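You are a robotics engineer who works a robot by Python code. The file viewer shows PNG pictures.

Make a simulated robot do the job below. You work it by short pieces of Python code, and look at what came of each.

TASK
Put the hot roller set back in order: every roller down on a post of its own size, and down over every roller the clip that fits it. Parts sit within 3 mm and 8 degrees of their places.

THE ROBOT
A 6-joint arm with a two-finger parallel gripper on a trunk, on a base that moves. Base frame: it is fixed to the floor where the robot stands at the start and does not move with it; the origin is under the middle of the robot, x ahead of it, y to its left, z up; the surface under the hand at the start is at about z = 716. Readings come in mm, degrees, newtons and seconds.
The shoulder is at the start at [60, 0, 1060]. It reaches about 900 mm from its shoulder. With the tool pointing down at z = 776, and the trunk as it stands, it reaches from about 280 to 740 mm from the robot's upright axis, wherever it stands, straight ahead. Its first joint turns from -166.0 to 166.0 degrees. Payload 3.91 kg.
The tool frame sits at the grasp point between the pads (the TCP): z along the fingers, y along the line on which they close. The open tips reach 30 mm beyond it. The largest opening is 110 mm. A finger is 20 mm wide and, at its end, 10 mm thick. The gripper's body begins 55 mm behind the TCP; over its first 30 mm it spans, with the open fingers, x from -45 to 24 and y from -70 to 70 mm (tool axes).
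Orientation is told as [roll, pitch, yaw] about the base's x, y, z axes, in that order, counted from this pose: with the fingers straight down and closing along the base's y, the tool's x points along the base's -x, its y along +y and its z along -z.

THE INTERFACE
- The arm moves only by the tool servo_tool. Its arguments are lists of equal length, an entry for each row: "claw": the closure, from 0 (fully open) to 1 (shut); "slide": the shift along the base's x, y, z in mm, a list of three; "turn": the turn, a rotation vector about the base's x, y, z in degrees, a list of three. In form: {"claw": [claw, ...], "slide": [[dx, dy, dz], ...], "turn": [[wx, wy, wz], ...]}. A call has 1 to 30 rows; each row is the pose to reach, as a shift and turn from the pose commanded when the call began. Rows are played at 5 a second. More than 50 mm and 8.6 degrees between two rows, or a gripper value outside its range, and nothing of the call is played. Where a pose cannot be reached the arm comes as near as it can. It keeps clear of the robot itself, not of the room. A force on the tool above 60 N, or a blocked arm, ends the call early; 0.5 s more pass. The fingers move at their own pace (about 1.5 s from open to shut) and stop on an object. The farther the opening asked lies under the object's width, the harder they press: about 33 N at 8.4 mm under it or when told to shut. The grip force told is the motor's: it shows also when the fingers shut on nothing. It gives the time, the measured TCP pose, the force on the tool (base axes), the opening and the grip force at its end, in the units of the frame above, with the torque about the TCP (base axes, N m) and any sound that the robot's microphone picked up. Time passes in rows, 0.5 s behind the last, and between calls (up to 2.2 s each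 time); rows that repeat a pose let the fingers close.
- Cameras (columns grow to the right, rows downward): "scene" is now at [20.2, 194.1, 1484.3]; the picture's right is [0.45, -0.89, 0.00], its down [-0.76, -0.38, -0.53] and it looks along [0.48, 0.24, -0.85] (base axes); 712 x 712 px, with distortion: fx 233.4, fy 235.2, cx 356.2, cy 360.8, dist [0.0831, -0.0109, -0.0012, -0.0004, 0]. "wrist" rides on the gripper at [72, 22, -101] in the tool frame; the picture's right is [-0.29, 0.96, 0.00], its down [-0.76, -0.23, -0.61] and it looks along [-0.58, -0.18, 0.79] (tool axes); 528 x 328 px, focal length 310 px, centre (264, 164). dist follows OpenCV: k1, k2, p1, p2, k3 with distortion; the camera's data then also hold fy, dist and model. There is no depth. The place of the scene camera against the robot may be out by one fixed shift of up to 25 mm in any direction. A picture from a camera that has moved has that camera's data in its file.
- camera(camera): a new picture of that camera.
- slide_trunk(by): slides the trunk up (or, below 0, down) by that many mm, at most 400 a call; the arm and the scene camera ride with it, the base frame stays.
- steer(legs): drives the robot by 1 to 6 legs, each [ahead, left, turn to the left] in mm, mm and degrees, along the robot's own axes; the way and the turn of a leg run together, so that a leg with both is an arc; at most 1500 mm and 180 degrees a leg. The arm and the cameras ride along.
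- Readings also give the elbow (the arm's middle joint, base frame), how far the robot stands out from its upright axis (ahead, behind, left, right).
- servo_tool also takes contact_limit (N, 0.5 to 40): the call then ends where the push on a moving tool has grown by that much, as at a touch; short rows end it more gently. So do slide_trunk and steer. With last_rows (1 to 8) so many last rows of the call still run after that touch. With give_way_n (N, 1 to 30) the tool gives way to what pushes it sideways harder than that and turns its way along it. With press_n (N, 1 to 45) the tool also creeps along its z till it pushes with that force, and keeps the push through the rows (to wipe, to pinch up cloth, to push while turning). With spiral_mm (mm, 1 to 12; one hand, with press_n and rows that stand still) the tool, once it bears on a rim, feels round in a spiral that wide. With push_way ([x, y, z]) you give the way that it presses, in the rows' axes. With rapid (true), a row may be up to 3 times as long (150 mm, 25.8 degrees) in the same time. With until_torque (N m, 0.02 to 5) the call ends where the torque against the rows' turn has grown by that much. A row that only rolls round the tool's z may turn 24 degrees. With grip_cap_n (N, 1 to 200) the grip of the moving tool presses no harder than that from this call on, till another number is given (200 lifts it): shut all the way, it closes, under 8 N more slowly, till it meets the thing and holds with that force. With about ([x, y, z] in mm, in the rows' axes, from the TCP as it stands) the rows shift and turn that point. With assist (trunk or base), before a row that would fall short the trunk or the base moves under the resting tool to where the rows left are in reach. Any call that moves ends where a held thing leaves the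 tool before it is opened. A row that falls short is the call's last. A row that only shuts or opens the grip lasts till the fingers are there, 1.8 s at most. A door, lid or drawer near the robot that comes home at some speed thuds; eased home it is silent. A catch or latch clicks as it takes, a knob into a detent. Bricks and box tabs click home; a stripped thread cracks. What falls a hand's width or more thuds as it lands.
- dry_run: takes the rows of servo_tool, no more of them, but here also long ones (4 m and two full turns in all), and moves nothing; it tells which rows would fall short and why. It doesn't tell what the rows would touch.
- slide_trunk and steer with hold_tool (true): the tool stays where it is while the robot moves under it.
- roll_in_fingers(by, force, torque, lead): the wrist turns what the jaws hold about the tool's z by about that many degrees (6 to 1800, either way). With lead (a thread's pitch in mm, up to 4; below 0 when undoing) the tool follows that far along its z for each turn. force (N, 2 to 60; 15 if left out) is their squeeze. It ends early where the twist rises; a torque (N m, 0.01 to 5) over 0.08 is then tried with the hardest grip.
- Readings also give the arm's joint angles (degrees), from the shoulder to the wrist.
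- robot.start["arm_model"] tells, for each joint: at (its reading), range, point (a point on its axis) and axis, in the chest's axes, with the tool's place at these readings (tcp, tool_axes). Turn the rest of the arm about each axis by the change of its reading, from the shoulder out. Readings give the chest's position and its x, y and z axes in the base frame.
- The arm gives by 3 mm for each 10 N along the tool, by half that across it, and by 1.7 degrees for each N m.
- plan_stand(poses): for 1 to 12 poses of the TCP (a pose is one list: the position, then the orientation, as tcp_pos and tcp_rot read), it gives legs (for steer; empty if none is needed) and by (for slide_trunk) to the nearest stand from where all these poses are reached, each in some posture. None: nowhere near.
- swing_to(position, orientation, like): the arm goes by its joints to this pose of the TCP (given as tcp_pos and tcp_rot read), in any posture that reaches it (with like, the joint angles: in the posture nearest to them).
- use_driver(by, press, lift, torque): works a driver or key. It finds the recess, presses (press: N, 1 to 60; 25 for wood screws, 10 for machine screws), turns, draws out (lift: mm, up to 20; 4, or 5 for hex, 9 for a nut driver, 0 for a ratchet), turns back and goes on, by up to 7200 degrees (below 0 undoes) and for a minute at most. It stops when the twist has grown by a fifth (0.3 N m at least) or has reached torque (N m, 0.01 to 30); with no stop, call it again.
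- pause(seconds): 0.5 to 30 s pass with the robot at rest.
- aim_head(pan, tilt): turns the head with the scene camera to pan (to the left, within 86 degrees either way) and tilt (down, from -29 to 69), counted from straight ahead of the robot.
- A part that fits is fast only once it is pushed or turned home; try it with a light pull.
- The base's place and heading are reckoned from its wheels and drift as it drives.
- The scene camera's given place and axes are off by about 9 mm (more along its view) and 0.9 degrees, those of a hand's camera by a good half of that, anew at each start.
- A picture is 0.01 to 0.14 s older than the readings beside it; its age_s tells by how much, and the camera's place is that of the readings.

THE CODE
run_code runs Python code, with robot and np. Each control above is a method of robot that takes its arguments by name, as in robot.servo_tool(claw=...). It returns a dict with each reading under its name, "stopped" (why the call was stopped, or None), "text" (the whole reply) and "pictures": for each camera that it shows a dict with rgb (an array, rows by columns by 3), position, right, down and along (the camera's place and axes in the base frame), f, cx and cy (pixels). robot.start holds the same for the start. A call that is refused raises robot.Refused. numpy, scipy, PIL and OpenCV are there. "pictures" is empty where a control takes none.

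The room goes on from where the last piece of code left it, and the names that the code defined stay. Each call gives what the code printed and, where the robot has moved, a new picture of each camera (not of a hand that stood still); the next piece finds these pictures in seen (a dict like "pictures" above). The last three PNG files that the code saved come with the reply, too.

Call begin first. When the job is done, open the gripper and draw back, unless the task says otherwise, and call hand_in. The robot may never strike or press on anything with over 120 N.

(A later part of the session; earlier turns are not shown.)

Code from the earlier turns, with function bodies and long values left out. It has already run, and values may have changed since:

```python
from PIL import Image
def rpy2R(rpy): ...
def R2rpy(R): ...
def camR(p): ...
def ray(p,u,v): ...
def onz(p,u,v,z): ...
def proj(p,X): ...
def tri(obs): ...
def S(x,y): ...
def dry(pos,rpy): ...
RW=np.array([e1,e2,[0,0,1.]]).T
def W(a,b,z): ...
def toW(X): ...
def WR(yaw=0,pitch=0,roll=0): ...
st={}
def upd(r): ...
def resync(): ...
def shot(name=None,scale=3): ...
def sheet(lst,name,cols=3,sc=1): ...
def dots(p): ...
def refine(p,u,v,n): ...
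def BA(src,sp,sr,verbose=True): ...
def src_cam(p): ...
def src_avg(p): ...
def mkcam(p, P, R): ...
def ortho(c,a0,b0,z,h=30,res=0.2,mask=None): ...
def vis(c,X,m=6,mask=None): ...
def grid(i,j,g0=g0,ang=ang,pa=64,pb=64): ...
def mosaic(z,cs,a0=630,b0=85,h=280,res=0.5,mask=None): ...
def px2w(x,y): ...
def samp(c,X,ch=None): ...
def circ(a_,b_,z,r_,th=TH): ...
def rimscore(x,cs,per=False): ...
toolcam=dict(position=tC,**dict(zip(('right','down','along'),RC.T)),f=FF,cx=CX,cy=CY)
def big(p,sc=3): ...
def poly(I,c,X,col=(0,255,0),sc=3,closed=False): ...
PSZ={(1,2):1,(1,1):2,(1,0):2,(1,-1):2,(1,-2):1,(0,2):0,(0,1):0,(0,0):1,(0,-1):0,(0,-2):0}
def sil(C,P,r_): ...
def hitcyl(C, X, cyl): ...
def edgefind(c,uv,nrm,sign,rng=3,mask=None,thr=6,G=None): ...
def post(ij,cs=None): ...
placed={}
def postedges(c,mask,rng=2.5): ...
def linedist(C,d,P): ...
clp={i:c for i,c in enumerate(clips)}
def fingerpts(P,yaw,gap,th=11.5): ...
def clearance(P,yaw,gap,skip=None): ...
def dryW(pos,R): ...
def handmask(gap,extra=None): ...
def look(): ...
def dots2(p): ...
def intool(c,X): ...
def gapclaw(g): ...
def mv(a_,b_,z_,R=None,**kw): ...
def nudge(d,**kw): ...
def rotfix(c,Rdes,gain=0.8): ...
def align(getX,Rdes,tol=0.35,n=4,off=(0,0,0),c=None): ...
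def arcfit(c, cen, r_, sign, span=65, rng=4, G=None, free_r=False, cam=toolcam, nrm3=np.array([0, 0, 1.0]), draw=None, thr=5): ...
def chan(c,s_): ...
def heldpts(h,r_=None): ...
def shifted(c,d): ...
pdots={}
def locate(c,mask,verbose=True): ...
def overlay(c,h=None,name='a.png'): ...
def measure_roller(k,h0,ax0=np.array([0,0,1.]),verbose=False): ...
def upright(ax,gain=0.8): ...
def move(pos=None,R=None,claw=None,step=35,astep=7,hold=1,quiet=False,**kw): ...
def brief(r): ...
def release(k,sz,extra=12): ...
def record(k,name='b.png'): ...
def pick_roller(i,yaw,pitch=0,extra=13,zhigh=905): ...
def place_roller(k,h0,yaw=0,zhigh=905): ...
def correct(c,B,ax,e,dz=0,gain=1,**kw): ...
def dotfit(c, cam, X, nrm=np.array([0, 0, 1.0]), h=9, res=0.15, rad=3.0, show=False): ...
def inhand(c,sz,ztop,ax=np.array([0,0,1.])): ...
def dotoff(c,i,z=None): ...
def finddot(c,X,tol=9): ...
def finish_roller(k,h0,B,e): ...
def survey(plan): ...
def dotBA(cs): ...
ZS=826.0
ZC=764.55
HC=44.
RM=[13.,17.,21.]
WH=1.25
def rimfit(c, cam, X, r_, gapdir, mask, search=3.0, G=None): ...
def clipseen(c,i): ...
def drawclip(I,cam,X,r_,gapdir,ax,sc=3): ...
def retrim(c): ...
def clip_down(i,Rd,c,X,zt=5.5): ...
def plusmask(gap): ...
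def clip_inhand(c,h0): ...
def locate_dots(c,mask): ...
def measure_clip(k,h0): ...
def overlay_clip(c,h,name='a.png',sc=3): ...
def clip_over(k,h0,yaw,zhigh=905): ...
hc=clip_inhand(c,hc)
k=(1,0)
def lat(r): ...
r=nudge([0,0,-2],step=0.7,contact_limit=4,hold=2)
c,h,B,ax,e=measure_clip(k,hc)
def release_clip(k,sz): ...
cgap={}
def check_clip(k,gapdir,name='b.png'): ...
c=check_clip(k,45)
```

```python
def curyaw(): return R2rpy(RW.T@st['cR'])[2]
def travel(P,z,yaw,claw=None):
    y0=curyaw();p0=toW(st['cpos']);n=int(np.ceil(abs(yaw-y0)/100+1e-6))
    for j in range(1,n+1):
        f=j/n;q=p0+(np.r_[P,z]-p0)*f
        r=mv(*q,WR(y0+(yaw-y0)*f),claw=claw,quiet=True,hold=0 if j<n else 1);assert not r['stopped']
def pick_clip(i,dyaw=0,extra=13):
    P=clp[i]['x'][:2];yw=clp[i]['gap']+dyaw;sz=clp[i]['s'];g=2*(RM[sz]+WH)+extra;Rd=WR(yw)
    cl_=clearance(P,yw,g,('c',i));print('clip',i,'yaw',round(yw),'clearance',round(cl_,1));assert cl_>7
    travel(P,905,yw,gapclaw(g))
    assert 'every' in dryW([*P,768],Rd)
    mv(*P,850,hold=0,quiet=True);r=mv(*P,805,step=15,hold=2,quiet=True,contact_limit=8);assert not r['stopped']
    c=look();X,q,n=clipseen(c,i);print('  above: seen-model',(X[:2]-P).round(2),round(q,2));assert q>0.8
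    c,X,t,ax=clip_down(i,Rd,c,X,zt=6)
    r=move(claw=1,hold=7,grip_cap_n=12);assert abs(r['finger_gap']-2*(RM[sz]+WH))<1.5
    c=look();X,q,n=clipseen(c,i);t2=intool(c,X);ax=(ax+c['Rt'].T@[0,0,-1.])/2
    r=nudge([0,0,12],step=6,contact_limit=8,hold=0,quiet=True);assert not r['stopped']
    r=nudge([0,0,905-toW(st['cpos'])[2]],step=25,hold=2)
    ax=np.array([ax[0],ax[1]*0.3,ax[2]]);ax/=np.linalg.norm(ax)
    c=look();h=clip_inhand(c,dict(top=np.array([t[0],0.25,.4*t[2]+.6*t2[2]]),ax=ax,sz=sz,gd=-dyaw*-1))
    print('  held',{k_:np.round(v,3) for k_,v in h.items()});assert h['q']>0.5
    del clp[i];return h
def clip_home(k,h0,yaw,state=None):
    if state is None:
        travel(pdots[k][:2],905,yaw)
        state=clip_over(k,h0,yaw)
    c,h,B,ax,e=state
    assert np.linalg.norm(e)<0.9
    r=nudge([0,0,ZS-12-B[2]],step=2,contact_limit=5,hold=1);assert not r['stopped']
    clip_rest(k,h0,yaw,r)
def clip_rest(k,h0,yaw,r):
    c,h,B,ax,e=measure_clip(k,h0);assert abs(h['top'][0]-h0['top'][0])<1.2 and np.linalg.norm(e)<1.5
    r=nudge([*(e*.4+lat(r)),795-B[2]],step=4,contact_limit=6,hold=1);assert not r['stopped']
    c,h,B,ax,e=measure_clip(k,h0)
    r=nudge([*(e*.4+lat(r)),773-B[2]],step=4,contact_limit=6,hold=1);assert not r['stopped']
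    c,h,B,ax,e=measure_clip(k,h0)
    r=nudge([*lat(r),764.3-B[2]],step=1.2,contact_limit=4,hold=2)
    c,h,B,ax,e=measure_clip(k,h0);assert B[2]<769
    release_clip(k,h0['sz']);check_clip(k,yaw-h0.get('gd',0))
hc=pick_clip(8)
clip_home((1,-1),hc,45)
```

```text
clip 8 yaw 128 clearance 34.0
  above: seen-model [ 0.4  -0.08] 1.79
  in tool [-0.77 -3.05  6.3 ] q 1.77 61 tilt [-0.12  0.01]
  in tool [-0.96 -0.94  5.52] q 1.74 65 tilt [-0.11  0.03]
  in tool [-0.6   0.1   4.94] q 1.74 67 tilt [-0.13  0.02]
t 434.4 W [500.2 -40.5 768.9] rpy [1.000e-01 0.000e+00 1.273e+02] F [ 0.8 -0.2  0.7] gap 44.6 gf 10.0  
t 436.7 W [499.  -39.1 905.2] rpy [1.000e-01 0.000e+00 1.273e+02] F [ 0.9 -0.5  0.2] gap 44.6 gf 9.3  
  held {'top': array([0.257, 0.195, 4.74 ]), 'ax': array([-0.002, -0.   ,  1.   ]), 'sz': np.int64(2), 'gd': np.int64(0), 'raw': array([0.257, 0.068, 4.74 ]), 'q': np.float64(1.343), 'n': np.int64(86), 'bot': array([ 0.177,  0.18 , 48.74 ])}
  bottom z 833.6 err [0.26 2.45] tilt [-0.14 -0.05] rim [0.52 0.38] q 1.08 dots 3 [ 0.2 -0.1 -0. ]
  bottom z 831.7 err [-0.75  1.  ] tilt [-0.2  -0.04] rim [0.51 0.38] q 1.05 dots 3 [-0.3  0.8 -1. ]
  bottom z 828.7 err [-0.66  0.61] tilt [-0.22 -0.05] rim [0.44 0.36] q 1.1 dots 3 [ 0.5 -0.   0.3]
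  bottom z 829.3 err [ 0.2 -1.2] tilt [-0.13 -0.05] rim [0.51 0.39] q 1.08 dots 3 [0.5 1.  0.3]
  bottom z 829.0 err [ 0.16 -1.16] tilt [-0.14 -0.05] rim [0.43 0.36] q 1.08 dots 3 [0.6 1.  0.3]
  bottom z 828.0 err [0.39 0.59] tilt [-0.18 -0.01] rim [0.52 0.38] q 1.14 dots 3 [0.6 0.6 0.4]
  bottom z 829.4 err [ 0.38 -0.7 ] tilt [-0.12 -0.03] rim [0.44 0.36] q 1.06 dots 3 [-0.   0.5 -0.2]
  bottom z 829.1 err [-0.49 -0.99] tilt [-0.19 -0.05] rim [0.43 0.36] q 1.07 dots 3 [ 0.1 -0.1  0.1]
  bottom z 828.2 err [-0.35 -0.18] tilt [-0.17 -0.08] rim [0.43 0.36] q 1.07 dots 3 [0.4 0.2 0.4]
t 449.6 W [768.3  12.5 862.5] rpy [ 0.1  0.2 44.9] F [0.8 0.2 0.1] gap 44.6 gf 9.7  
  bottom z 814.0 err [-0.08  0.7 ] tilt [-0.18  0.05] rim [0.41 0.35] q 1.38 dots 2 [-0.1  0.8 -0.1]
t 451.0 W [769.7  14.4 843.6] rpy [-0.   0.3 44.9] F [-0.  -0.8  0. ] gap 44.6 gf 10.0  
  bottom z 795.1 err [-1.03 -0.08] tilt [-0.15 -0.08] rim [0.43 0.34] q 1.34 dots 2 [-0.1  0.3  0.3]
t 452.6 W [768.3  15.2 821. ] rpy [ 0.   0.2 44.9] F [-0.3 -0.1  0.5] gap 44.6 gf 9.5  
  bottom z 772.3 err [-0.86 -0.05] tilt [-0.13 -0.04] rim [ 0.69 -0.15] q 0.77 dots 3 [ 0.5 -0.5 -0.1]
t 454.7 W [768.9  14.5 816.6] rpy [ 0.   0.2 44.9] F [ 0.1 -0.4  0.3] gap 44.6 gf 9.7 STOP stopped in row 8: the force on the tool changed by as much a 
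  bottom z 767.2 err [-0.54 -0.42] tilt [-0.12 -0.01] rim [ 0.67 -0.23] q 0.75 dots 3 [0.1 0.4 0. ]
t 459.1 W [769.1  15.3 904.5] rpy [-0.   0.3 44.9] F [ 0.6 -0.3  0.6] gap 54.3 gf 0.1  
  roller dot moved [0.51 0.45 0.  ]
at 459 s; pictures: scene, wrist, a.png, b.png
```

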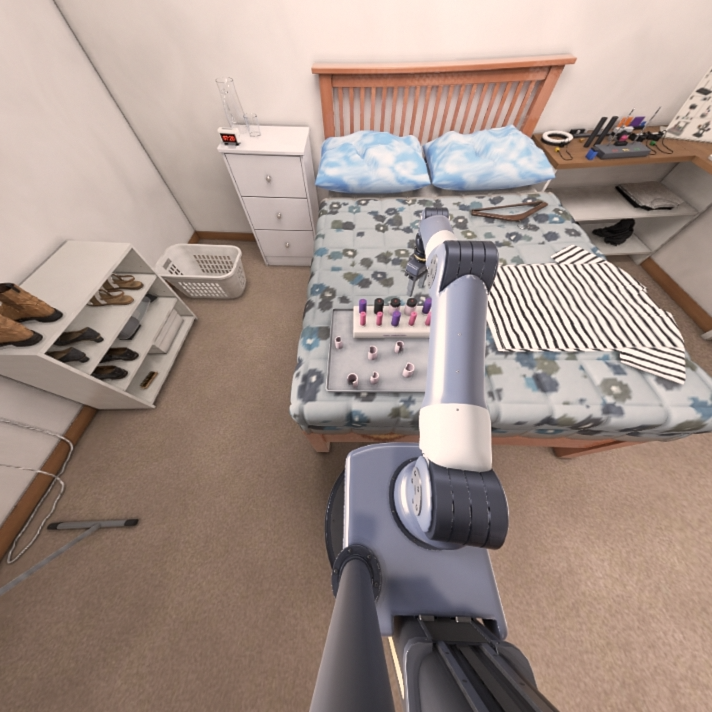

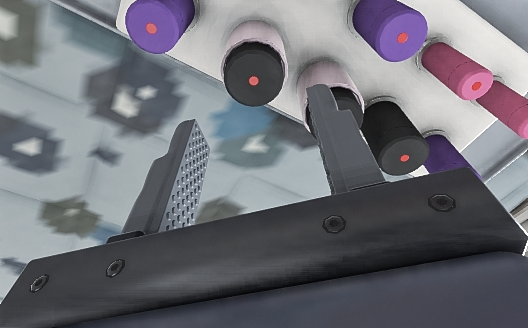

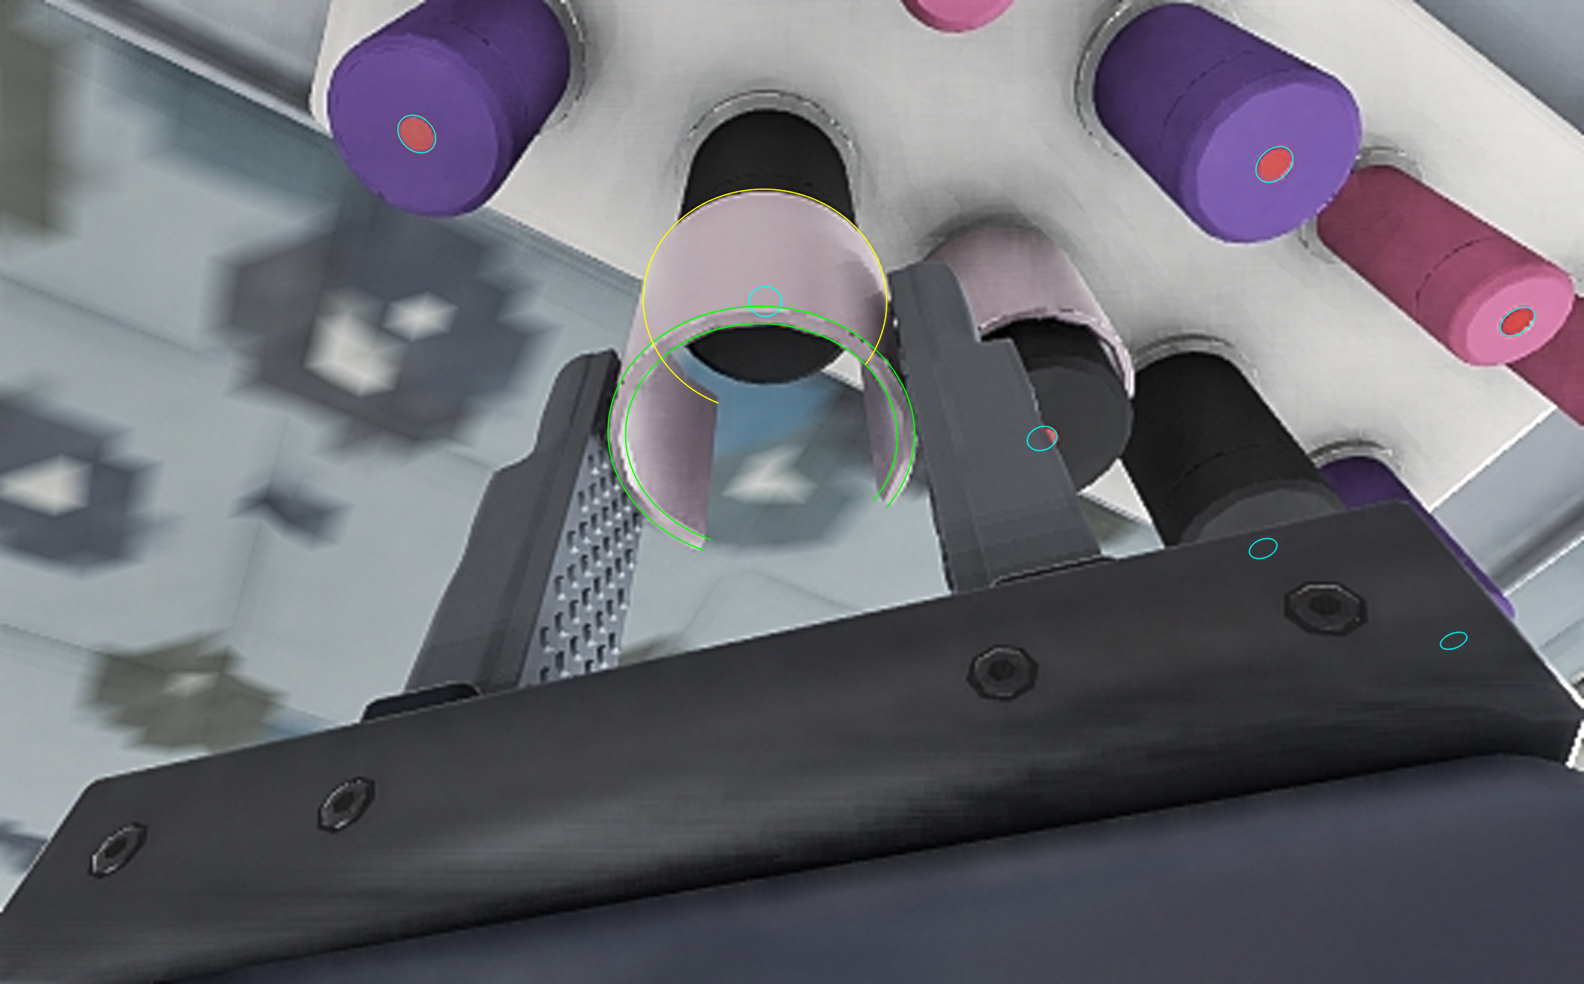

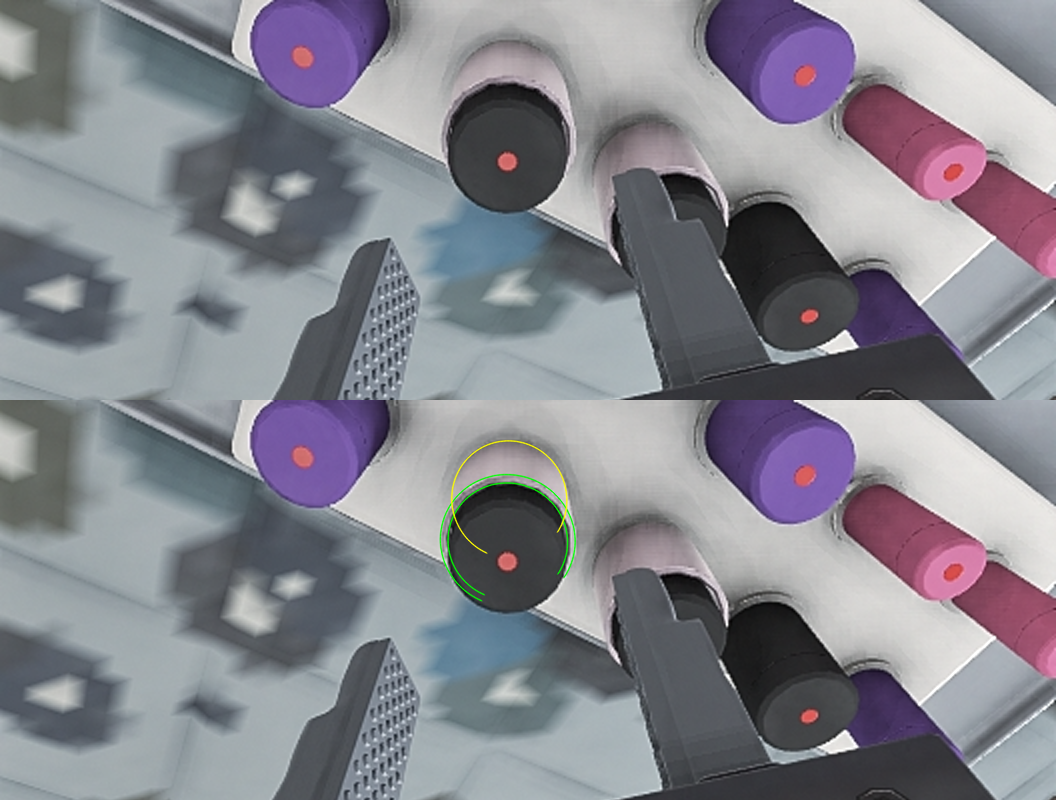

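```python
def clip_down(i,Rd,c,X,zt=5.5):
    retrim(c)
    for it in range(3):
        d=(X-c['tcp'])[:2];assert np.linalg.norm(d)<6.5
        if it>0 and np.linalg.norm(d)<1.3: break
        nudge([*(d*.7),0],R=Rd,quiet=True,hold=2);c=look();X,q,n=clipseen(c,i);assert q>0.8
    r=nudge([0,0,ZC+zt-c['tcp'][2]],step=10,contact_limit=5,hold=2,quiet=True);assert not r['stopped']
    for it in range(7):
        c=look();X,q,n=clipseen(c,i);t=intool(c,X);d=(X-c['tcp'])[:2];ax=c['Rt'].T@[0,0,-1.]
        print('  in tool',t.round(2),'q',round(q,2));assert q>0.6
        if abs(t[1]-0.2)<0.6 and abs(t[0])<1.3 and np.linalg.norm(ax[:2])<0.01: break
        assert np.linalg.norm(d)<5
        nudge([*(d*.6),0],R=rotfix(c,Rd),quiet=True,hold=2)
    return c,X,t,ax
last={}
def overlay_clip(c,h,name='b.png',sc=2):
    I=big(c,sc)
    for k_,X in pdots.items():
        if (X-c['position'])@c['along']>25: poly(I,c,circ(*X,3.),(0,255,255),sc,closed=True)
    if h is not None: drawclip(I,toolcam,h['top'],RM[h['sz']],180+h.get('gd',0),h['ax'],sc)
    last['I']=I[:400];Image.fromarray(I[:400]).save(name)
def check_clip(k,gapdir,name='b.png'):
    cgap[k]=gapdir;sz=PSZ[k]
    c=look();c=locate_dots(c,handmask(c['gap']))
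    Y,q=dotfit(c,c,pdots[k])
    if q>0.05 and np.linalg.norm(Y-pdots[k])<2: print('  roller dot moved',(Y-pdots[k]).round(2));pdots[k]=pdots[k]+0.8*(Y-pdots[k])
    Image.fromarray(np.vstack([last['I'],big(c,2)[:330]])).save(name)
    return c
hc=pick_clip(9)
clip_home((1,1),hc,-45)
```

```text
clip 9 yaw -123 clearance 135.2
  above: seen-model [ 0.33 -0.2 ] 1.62
  in tool [-1.23  1.67  8.78] q 1.59
  in tool [-0.67  0.44  8.43] q 1.55
t 476.1 W [ 485.4 -131.3  772.7] rpy [   0.    -0.2 -123.2] F [ 0.  -1.1 -0.8] gap 44.2 gf 9.7  
t 478.7 W [ 485.  -131.5  905.8] rpy [   0.    -0.2 -123.2] F [0.6 0.1 0.2] gap 44.2 gf 9.7  
  held {'top': array([-0.425,  0.241,  7.991]), 'ax': array([0.004, 0.   , 1.   ]), 'sz': np.int64(2), 'gd': np.int64(0), 'raw': array([-0.425,  0.22 ,  7.991]), 'q': np.float64(1.279), 'n': np.int64(86), 'bot': array([-0.255,  0.257, 51.991])}
  bottom z 832.4 err [-2.23  0.75] tilt [-0.1  -0.08] rim [-0.39  0.26] q 1.11 dots 3 [-0.5  0.   0.2]
  bottom z 829.7 err [-0.04  0.63] tilt [-0.09 -0.08] rim [-0.39  0.25] q 1.15 dots 3 [ 0.2  0.  -0.1]
  bottom z 828.8 err [ 0.   -0.09] tilt [-0.09 -0.01] rim [-0.38  0.25] q 1.14 dots 3 [-0.2  0.2  0. ]
t 486.9 W [768.8 142.9 873.5] rpy [ -0.2  -0.2 -44.9] F [ 0.1 -0.4 -0.8] gap 44.2 gf 9.3 STOP stopped in row 6: the force on the tool changed by as much a 
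Traceback (most recent call last):
  File "code53", line 31, in <module>
    clip_home((1,1),hc,-45)
    ~~~~~~~~~^^^^^^^^^^^^^^
  File "code52", line 30, in clip_home
    r=nudge([0,0,ZS-12-B[2]],step=2,contact_limit=5,hold=1);assert not r['stopped']
                                                                   ^^^^^^^^^^^^^^^^
AssertionError
at 487 s; pictures: scene, wrist, b.png
```

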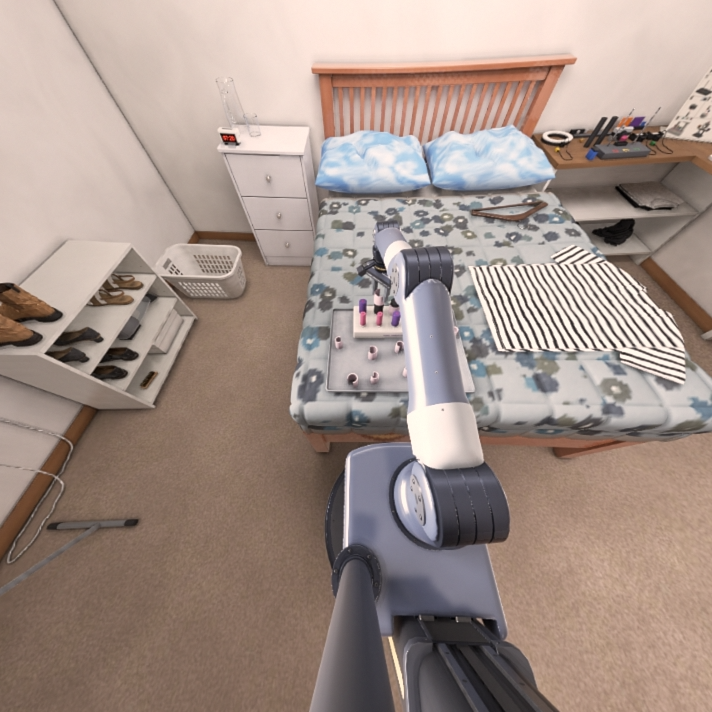

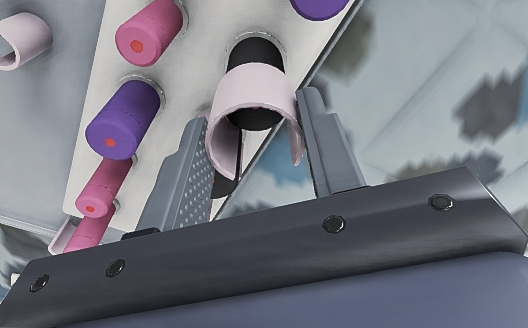

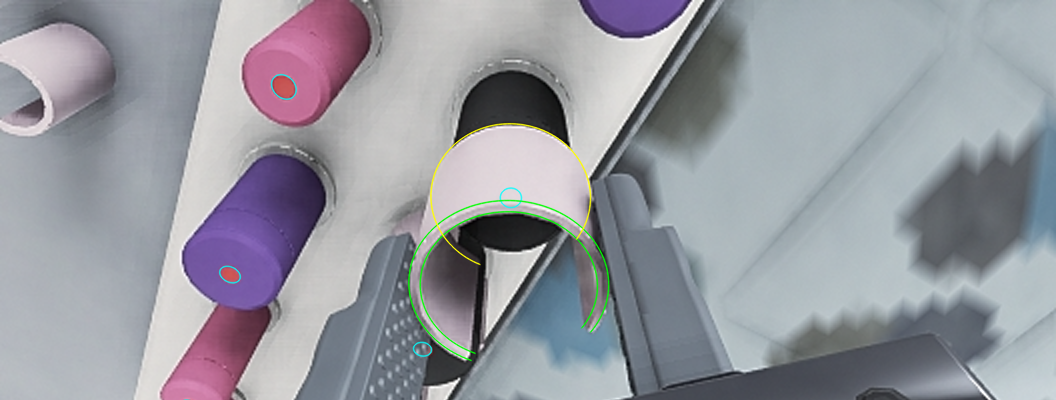

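```python
k=(1,1);r=robot.pause(seconds=1);upd(r);brief(r);print(r['torque'])
c,h,B,ax,e=measure_clip(k,hc);overlay_clip(c,h,sc=2)
```

```text
t 487.9 W [768.8 142.9 873.6] rpy [ -0.1  -0.2 -44.9] F [-0.9  0.1  0. ] gap 44.2 gf 10.4  
[0.02, -0.02, -0.04]
  bottom z 821.9 err [-0.5   0.44] tilt [-0.1  -0.13] rim [-0.4   0.23] q 1.12 dots 3 [ 0.2 -0.6  0.2]
at 488 s; pictures: scene, wrist, b.png
```

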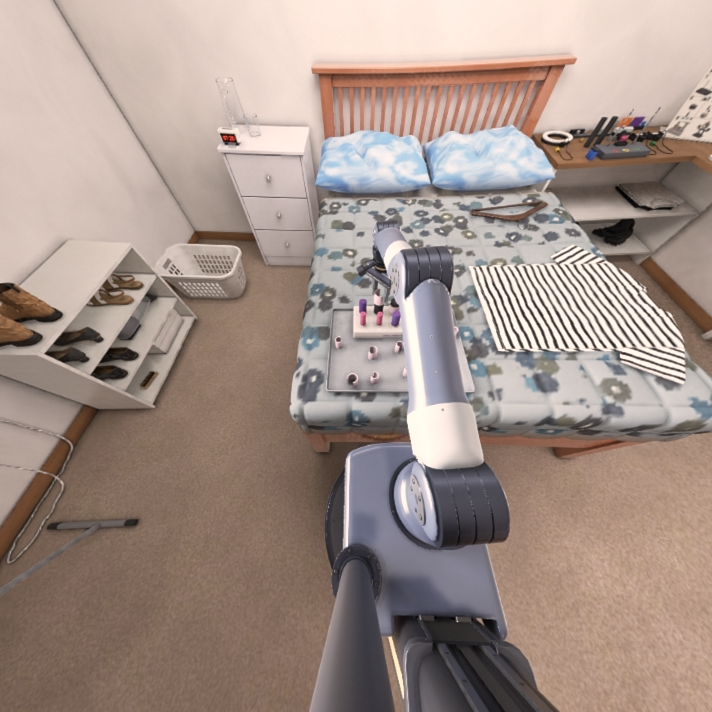

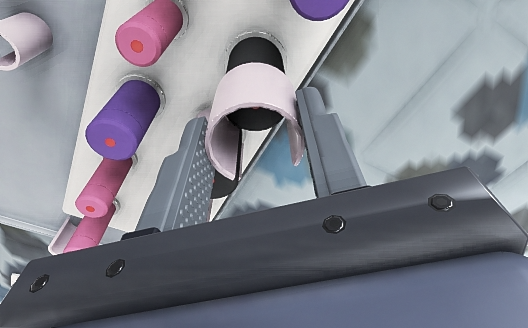

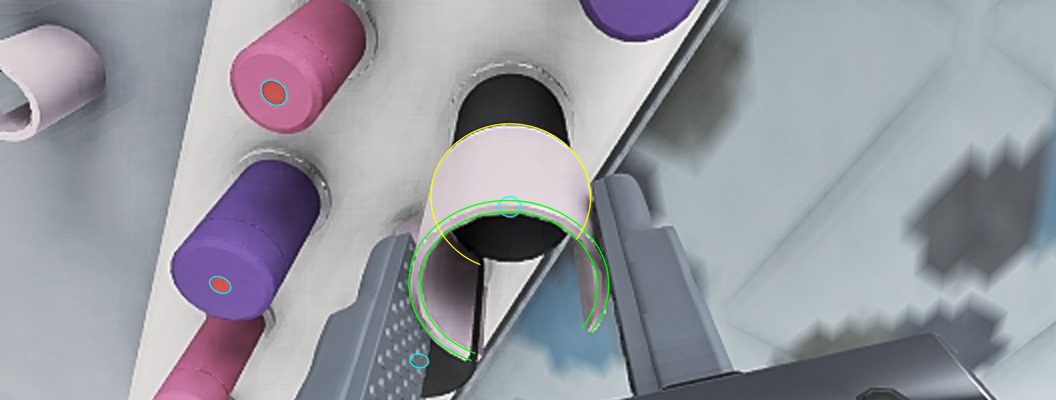

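```python
_ci=clip_inhand
def clip_inhand(c,h0):
    h=_ci(c,h0);h['bot']=h['bot']+[-0.3,0,0];return h
def clip_enter(k,h0,state):
    c,h,B,ax,e=state
    for tr in range(4):
        r=nudge([0,0,ZS-12-B[2]],step=2,contact_limit=5,hold=1)
        if not r['stopped']: return r
        c,h,B,ax,e=measure_clip(k,h0)
        assert B[2]<ZS-1.5 and abs(h['top'][0]-h0['top'][0])<0.8 and np.linalg.norm(e)<1.8
        r=nudge([*(e*.8+lat(r)),0.5],hold=2);c,h,B,ax,e=measure_clip(k,h0)
    raise RuntimeError('no entry')
def clip_home(k,h0,yaw):
    travel(pdots[k][:2],905,yaw)
    state=clip_over(k,h0,yaw);assert np.linalg.norm(state[4])<0.9
    clip_rest(k,h0,yaw,clip_enter(k,h0,state))
r=nudge([-0.6,0.55,0.4],hold=2)
state=measure_clip(k,hc)
clip_rest(k,hc,-45,clip_enter(k,hc,state))
```

```text
t 488.5 W [768.1 143.1 876.7] rpy [ -0.1  -0.2 -44.9] F [ 0.4 -0.8 -0.3] gap 44.2 gf 10.0  
  bottom z 823.8 err [ 0.21 -0.3 ] tilt [-0.04 -0.04] rim [-0.4   0.24] q 1.17 dots 3 [-0.  -0.3 -0.3]
t 489.9 W [768.7 143.3 864.5] rpy [ -0.1  -0.2 -44.9] F [ 0.3 -0.   0.8] gap 44.2 gf 10.2  
  bottom z 813.5 err [0.5  0.82] tilt [-0.08 -0.07] rim [-0.43  0.25] q 1.22 dots 3 [-0.6 -1.2  0.3]
t 491.4 W [767.4 143.2 847. ] rpy [ -0.2  -0.2 -44.9] F [-0.  -1.   0.5] gap 44.2 gf 9.7  
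  bottom z 794.7 err [ 1.02 -0.34] tilt [-0.1  -0.13] rim [-0.46  0.26] q 1.48 dots 2 [-0.3  0.  -0. ]
t 493.0 W [768.  142.7 823.8] rpy [ -0.2  -0.2 -44.9] F [0.6 0.7 0.1] gap 44.2 gf 9.7  
  bottom z 772.7 err [-0.2 -0. ] tilt [-0.07 -0.14] rim [-0.21  0.33] q 0.71 dots 3 [ 0.6 -0.4  0.7]
t 495.2 W [768.1 142.7 819.3] rpy [ -0.2  -0.3 -44.9] F [-0.3 -1.9 -0.6] gap 44.2 gf 9.7 STOP stopped in row 8: the force on the tool changed by as much a 
  bottom z 766.8 err [ 0.19 -1.  ] tilt [-0.03 -0.17] rim [-0.   -0.33] q 0.59 dots 3 [ 0.5  0.2 -0.3]
t 499.6 W [767.7 142.8 901.8] rpy [ -0.3  -0.3 -44.9] F [-0.8  0.  -0.9] gap 54.1 gf 0.2  
  roller dot moved [-0.37  0.76  0.  ]
at 500 s; pictures: scene, wrist, b.png
```

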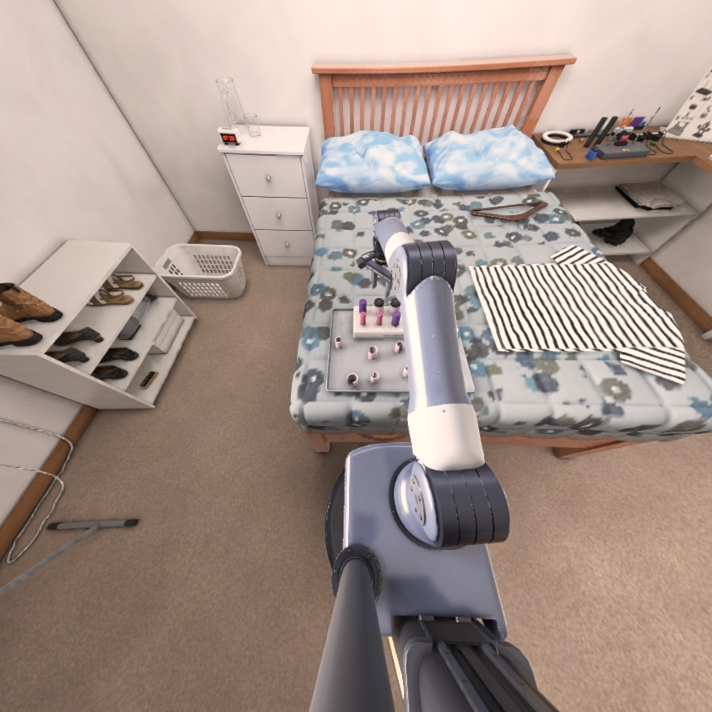

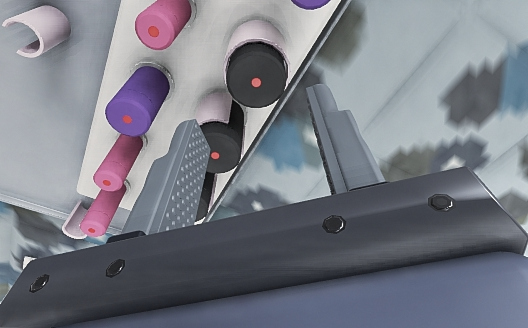

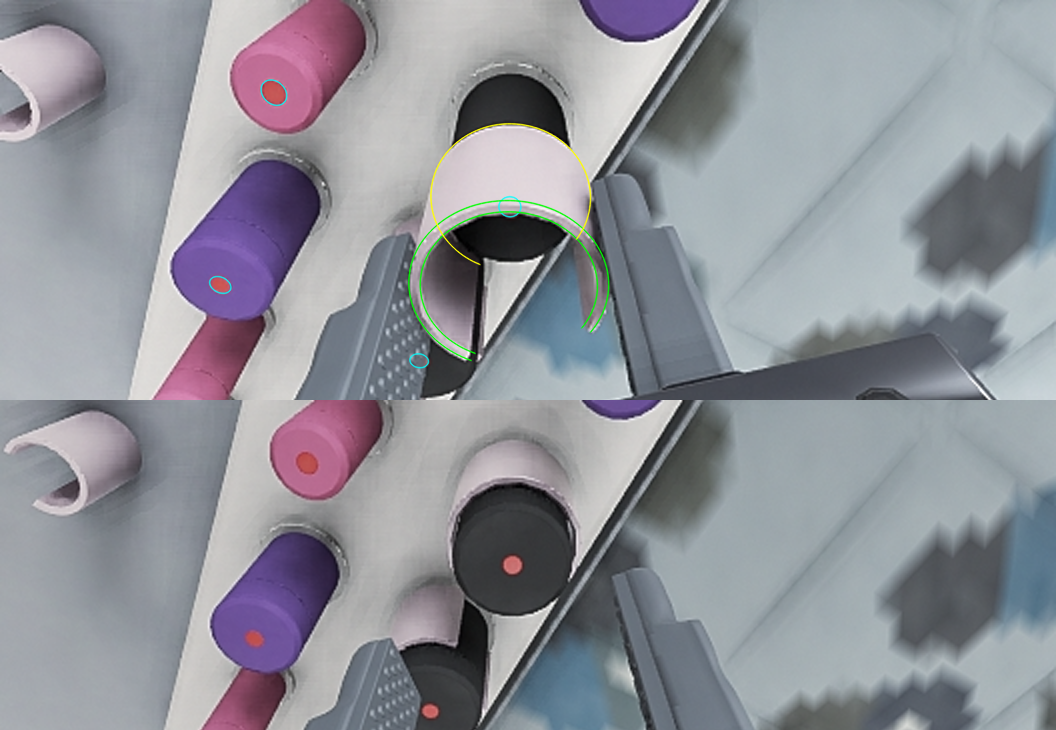

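```python
hc=pick_clip(4)
clip_home((1,-2),hc,45)
```

```text
clip 4 yaw 76 clearance 45.9
  above: seen-model [-1.24 -0.37] 1.81
  in tool [-2.35  0.4   4.82] q 1.69
  in tool [-1.17  0.07  5.96] q 1.7
t 513.5 W [582.4 169.5 771.5] rpy [ 0.1  0.4 76.7] F [ 1.2 -0.3  0.8] gap 36.2 gf 9.7  
t 515.9 W [580.4 173.2 906.6] rpy [ 0.1  0.4 76.7] F [-0.5 -0.2 -1. ] gap 36.2 gf 9.5  
  held {'top': array([-0.863,  0.314,  5.937]), 'ax': array([-0.004, -0.   ,  1.   ]), 'sz': np.int64(1), 'gd': np.int64(0), 'raw': array([-0.863,  0.463,  5.937]), 'q': np.float64(1.432), 'n': np.int64(81), 'bot': array([-1.348,  0.307, 49.937])}
  bottom z 831.8 err [0.3  1.35] tilt [0.18 0.11] rim [-0.34  0.39] q 0.99 dots 2 [ 0.2 -0.2 -0.4]
  bottom z 829.0 err [-0.19 -0.03] tilt [0.19 0.18] rim [-0.33  0.38] q 1.07 dots 2 [-0.4  0.1  0.1]
t 522.9 W [767.7 -51.2 865.1] rpy [ 0.   0.  45.3] F [-0.2 -0.9  0.6] gap 36.2 gf 10.1  
  bottom z 814.9 err [-0.29  0.38] tilt [0.14 0.16] rim [-0.34  0.42] q 1.21 dots 2 [-0.1 -0.1 -0.1]
t 524.5 W [770.2 -50.9 844.9] rpy [ 0.1  0.1 45.3] F [-2.1 -0.   0.3] gap 36.2 gf 9.7  
  bottom z 794.8 err [-1.11 -0.23] tilt [-0.04  0.15] rim [-0.3   0.43] q 1.41 dots 1 [-0.3  0.2  0.1]
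t 526.2 W [767.9 -50.6 823.2] rpy [ 0.   0.  45.3] F [-0.5 -0.9 -0.3] gap 36.2 gf 9.8  
  bottom z 772.8 err [0.28 0.21] tilt [0.15 0.11] rim [ 0.09 -0.04] q 0.92 dots 2 [ 0.4  0.1 -0.1]
t 528.4 W [768.  -50.5 817.4] rpy [ 0.   0.  45.4] F [ 0.4 -0.3  0.6] gap 36.2 gf 9.6 STOP stopped in row 9: the force on the tool changed by as much a 
  bottom z 767.1 err [0.28 0.09] tilt [0.16 0.13] rim [ 0.08 -0.06] q 0.93 dots 2 [-0.1  0.3  0.2]
t 532.9 W [767.2 -50.1 904.2] rpy [ 0.   0.  45.4] F [-0.8 -0.4  0. ] gap 46.2 gf 0.0  
  roller dot moved [-0.15  0.06  0.  ]
at 533 s; pictures: scene, wrist, b.png
```

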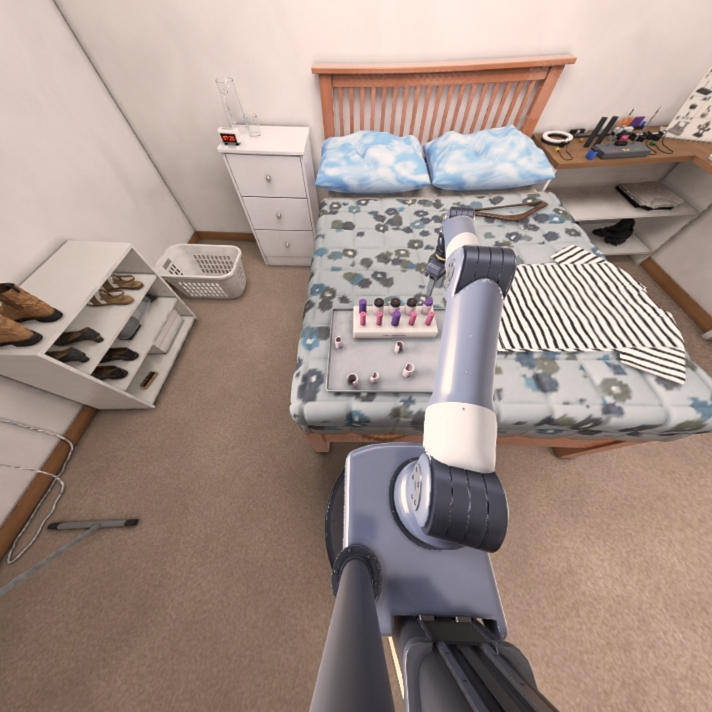

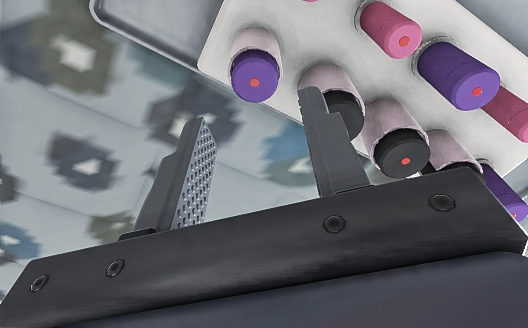

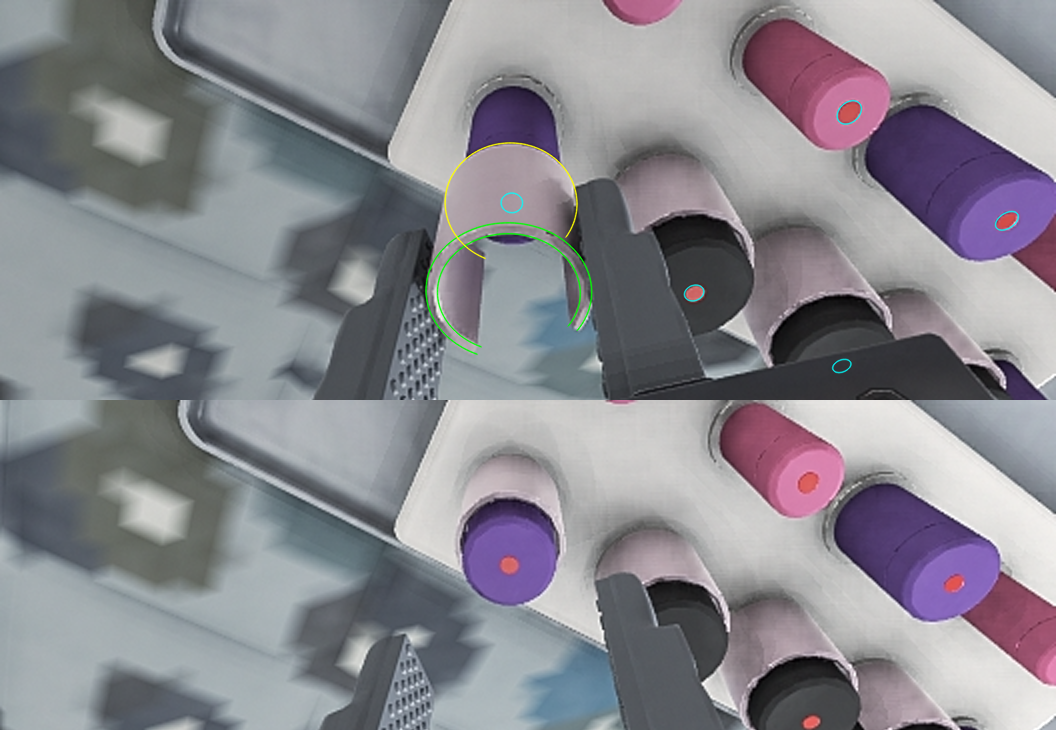

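```python
hc=pick_clip(5)
clip_home((1,2),hc,-35)
```

```text
clip 5 yaw 62 clearance 56.1
  above: seen-model [-0.74  0.06] 1.81
  in tool [-2.08 -1.32  5.97] q 1.79
  in tool [-0.06  0.27  6.44] q 1.71
t 545.9 W [509.7  44.3 772.2] rpy [-0.1  0.1 61.3] F [ 0.9 -1.3  2.5] gap 36.3 gf 10.1  
t 548.3 W [508.3  43.9 902.7] rpy [ 0.   0.1 61.3] F [ 0.1 -0.4 -0.6] gap 36.3 gf 9.8  
  held {'top': array([-0.088,  0.334,  6.451]), 'ax': array([-0.001, -0.   ,  1.   ]), 'sz': np.int64(1), 'gd': np.int64(0), 'raw': array([-0.088,  0.529,  6.451]), 'q': np.float64(0.995), 'n': np.int64(82), 'bot': array([-0.436,  0.315, 50.451])}
  bottom z 830.7 err [-0.83  0.73] tilt [ 0.   -0.15] rim [0.81 0.28] q 0.96 dots 4 [-0.1  0.2 -0. ]
  bottom z 830.3 err [0.36 0.39] tilt [-0.   -0.06] rim [0.72 0.34] q 0.94 dots 4 [ 1.   0.4 -0.3]
  bottom z 829.3 err [0.38 0.48] tilt [-0.03 -0.05] rim [0.78 0.27] q 0.98 dots 4 [ 0.7 -0.6 -0.8]
  bottom z 829.0 err [-0.57 -0.1 ] tilt [-0.01 -0.05] rim [0.8  0.28] q 0.99 dots 4 [-0.2 -0.3  0.1]
  bottom z 829.1 err [-0.54 -0.03] tilt [-0.01 -0.05] rim [0.8  0.28] q 0.97 dots 4 [-0.2 -0.4  0.1]
  bottom z 829.1 err [-0.53 -0.05] tilt [-0.01 -0.05] rim [0.8  0.28] q 1.0 dots 4 [-0.2 -0.3  0.1]
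  bottom z 828.1 err [ 0.59 -0.69] tilt [-0.01 -0.04] rim [0.8  0.29] q 1.03 dots 4 [-0.2  0.4 -0.2]
  bottom z 829.6 err [ 0.68 -0.31] tilt [-0.07 -0.07] rim [0.79 0.29] q 1.01 dots 4 [ 0.5 -0.2 -0.3]
  bottom z 829.2 err [-0.21  0.33] tilt [ 0.03 -0.12] rim [0.8  0.27] q 0.96 dots 4 [0.6 0.1 0.3]
t 561.9 W [771.1 206.1 864.8] rpy [ -0.2   0.2 -34.9] F [-1.2  0.3 -0.4] gap 36.3 gf 10.0  
  bottom z 815.0 err [-0.96 -0.03] tilt [-0.19 -0.08] rim [0.79 0.29] q 0.97 dots 4 [-0.7 -0.5  0.4]
t 563.5 W [769.3 206.2 845.8] rpy [ -0.1   0.1 -34.9] F [ 0.1  0.  -0.7] gap 36.3 gf 10.3  
  bottom z 794.5 err [-0.67  0.29] tilt [ 0.01 -0.1 ] rim [0.72 0.36] q 1.31 dots 4 [ 0.4 -0.5 -1. ]
t 565.1 W [768.  204.8 823.6] rpy [ -0.1   0.1 -34.9] F [0.5 1.4 0.5] gap 36.3 gf 9.5  
  bottom z 772.5 err [0.73 0.3 ] tilt [-0.04 -0.07] rim [0.96 0.65] q 0.77 dots 3 [ 0.3 -0.1  0.1]
t 567.2 W [770.  204.8 818.6] rpy [ -0.1   0.1 -34.9] F [-0.  -0.8  0.7] gap 36.3 gf 9.4 STOP stopped in row 8: the force on the tool changed by as much a 
  bottom z 767.4 err [-0.58 -0.18] tilt [-0.03 -0.03] rim [0.85 0.49] q 0.75 dots 2 [-0.2  0.6 -0.4]
t 572.0 W [766.9 205.7 904.4] rpy [ -0.2   0.1 -34.9] F [0.  0.3 1.3] gap 46.0 gf 0.1  
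  roller dot moved [0.34 0.16 0.  ]
at 572 s; pictures: scene, wrist, b.png
```

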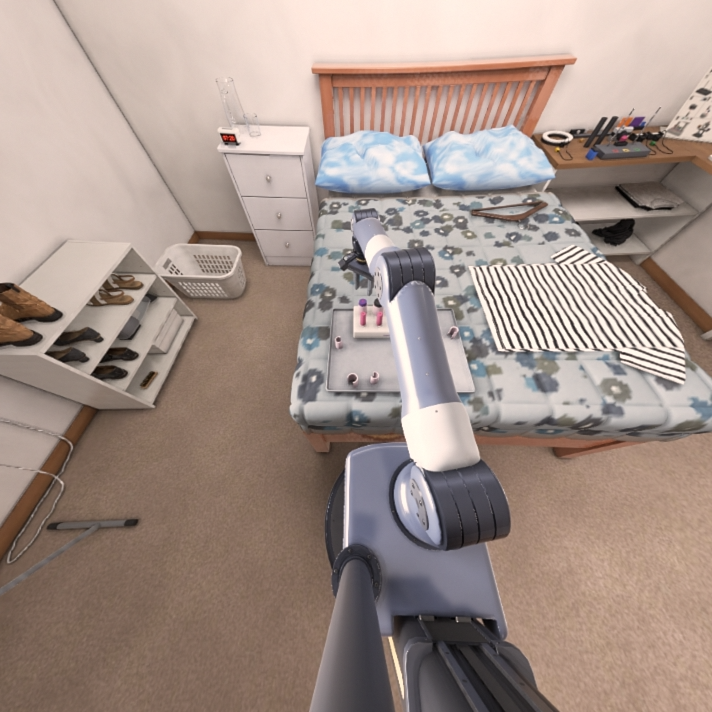

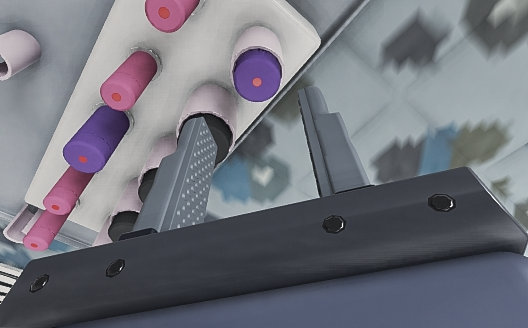

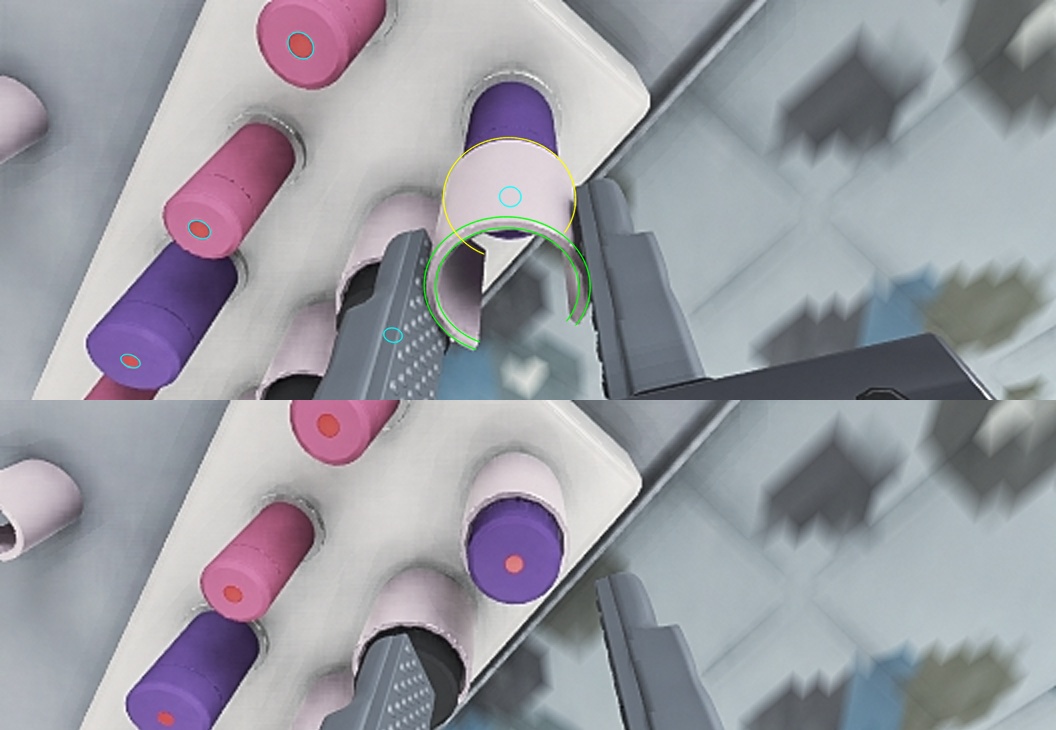

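```python
def clip_inhand(c,h0):
    h=_ci(c,h0);h['top'][0]=.5*h['top'][0]+.5*h0['top'][0];h['bot']=h['top']+h['ax']*HC+[-0.15,0,0];return h
hc=pick_clip(6)
clip_home((0,0),hc,10)
```

```text
clip 6 yaw 144 clearance 34.1
  above: seen-model [-0.4   0.02] 1.78
  in tool [ 0.29 -0.68  6.5 ] q 1.72
  in tool [-1.34 -0.15  6.88] q 1.64
  in tool [0.24 0.54 5.06] q 1.79
t 589.7 W [467.2 245.  770.2] rpy [  0.2   0.2 144. ] F [ 0.2 -0.8  1.5] gap 36.3 gf 9.8  
t 591.9 W [465.9 247.2 905.9] rpy [  0.2   0.2 144.1] F [-0.4 -1.1 -0.5] gap 36.3 gf 10.2  
  held {'top': array([0.538, 0.311, 5.269]), 'ax': array([-0.003, -0.001,  1.   ]), 'sz': np.int64(1), 'gd': np.int64(0), 'raw': array([0.841, 0.454, 5.269]), 'q': np.float64(1.028), 'n': np.int64(83), 'bot': array([ 0.278,  0.248, 49.269])}
  bottom z 830.7 err [-4.59  0.18] tilt [ 0.52 -0.3 ] rim [0.51 1.94] q 0.88 dots 6 [ 0.2 -0.6 -0.2]
  bottom z 829.5 err [-0.62 -0.47] tilt [-0.06 -0.29] rim [0.53 1.96] q 0.93 dots 5 [-0.1  0.4 -0.2]
  bottom z 829.7 err [0.52 0.22] tilt [-0.1  -0.31] rim [0.54 1.96] q 0.88 dots 5 [-0.6  0.4 -0.6]
  bottom z 829.7 err [0.41 0.16] tilt [-0.1  -0.31] rim [0.54 1.96] q 0.9 dots 5 [-0.5  0.4 -0.6]
t 602.9 W [703.7  77.3 861.8] rpy [-0.2  0.3 10.1] F [0.9 0.2 0.4] gap 36.3 gf 10.1  
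  bottom z 812.9 err [ 1.1  -0.07] tilt [-0.12 -0.3 ] rim [0.5  1.96] q 0.88 dots 5 [0.6 0.6 0.3]
t 604.3 W [703.9  78.2 844.1] rpy [-0.2  0.3 10.1] F [ 0.   0.8 -0.8] gap 36.3 gf 9.8  
  bottom z 795.0 err [1.79 0.56] tilt [-0.14 -0.32] rim [0.84 0.62] q 0.96 dots 2 [ 0.1  0.  -0.5]
t 605.9 W [706.   77.2 822.9] rpy [-0.2  0.5 10.2] F [-3.3  1.3  1. ] gap 36.3 gf 9.5  
  bottom z 773.6 err [-0.44  0.75] tilt [-0.32 -0.27] rim [1.26 0.46] q 0.49 dots 2 [0.4 0.6 0. ]
t 607.9 W [704.7  77.5 818.1] rpy [-0.2  0.3 10.1] F [-0.2  0.5 -0.4] gap 36.3 gf 9.7 STOP stopped in row 7: the force on the tool changed by as much a 
  bottom z 768.1 err [0.34 1.17] tilt [-0.12 -0.26] rim [1.24 0.4 ] q 0.55 dots 2 [ 0.3 -0.  -0.4]
t 612.2 W [708.1  79.1 904.2] rpy [-0.2  0.5 10.3] F [ 0.8  0.2 -0.3] gap 46.2 gf 0.1  
  roller dot moved [ 0.05 -0.57  0.  ]
at 612 s; pictures: scene, wrist, b.png
```

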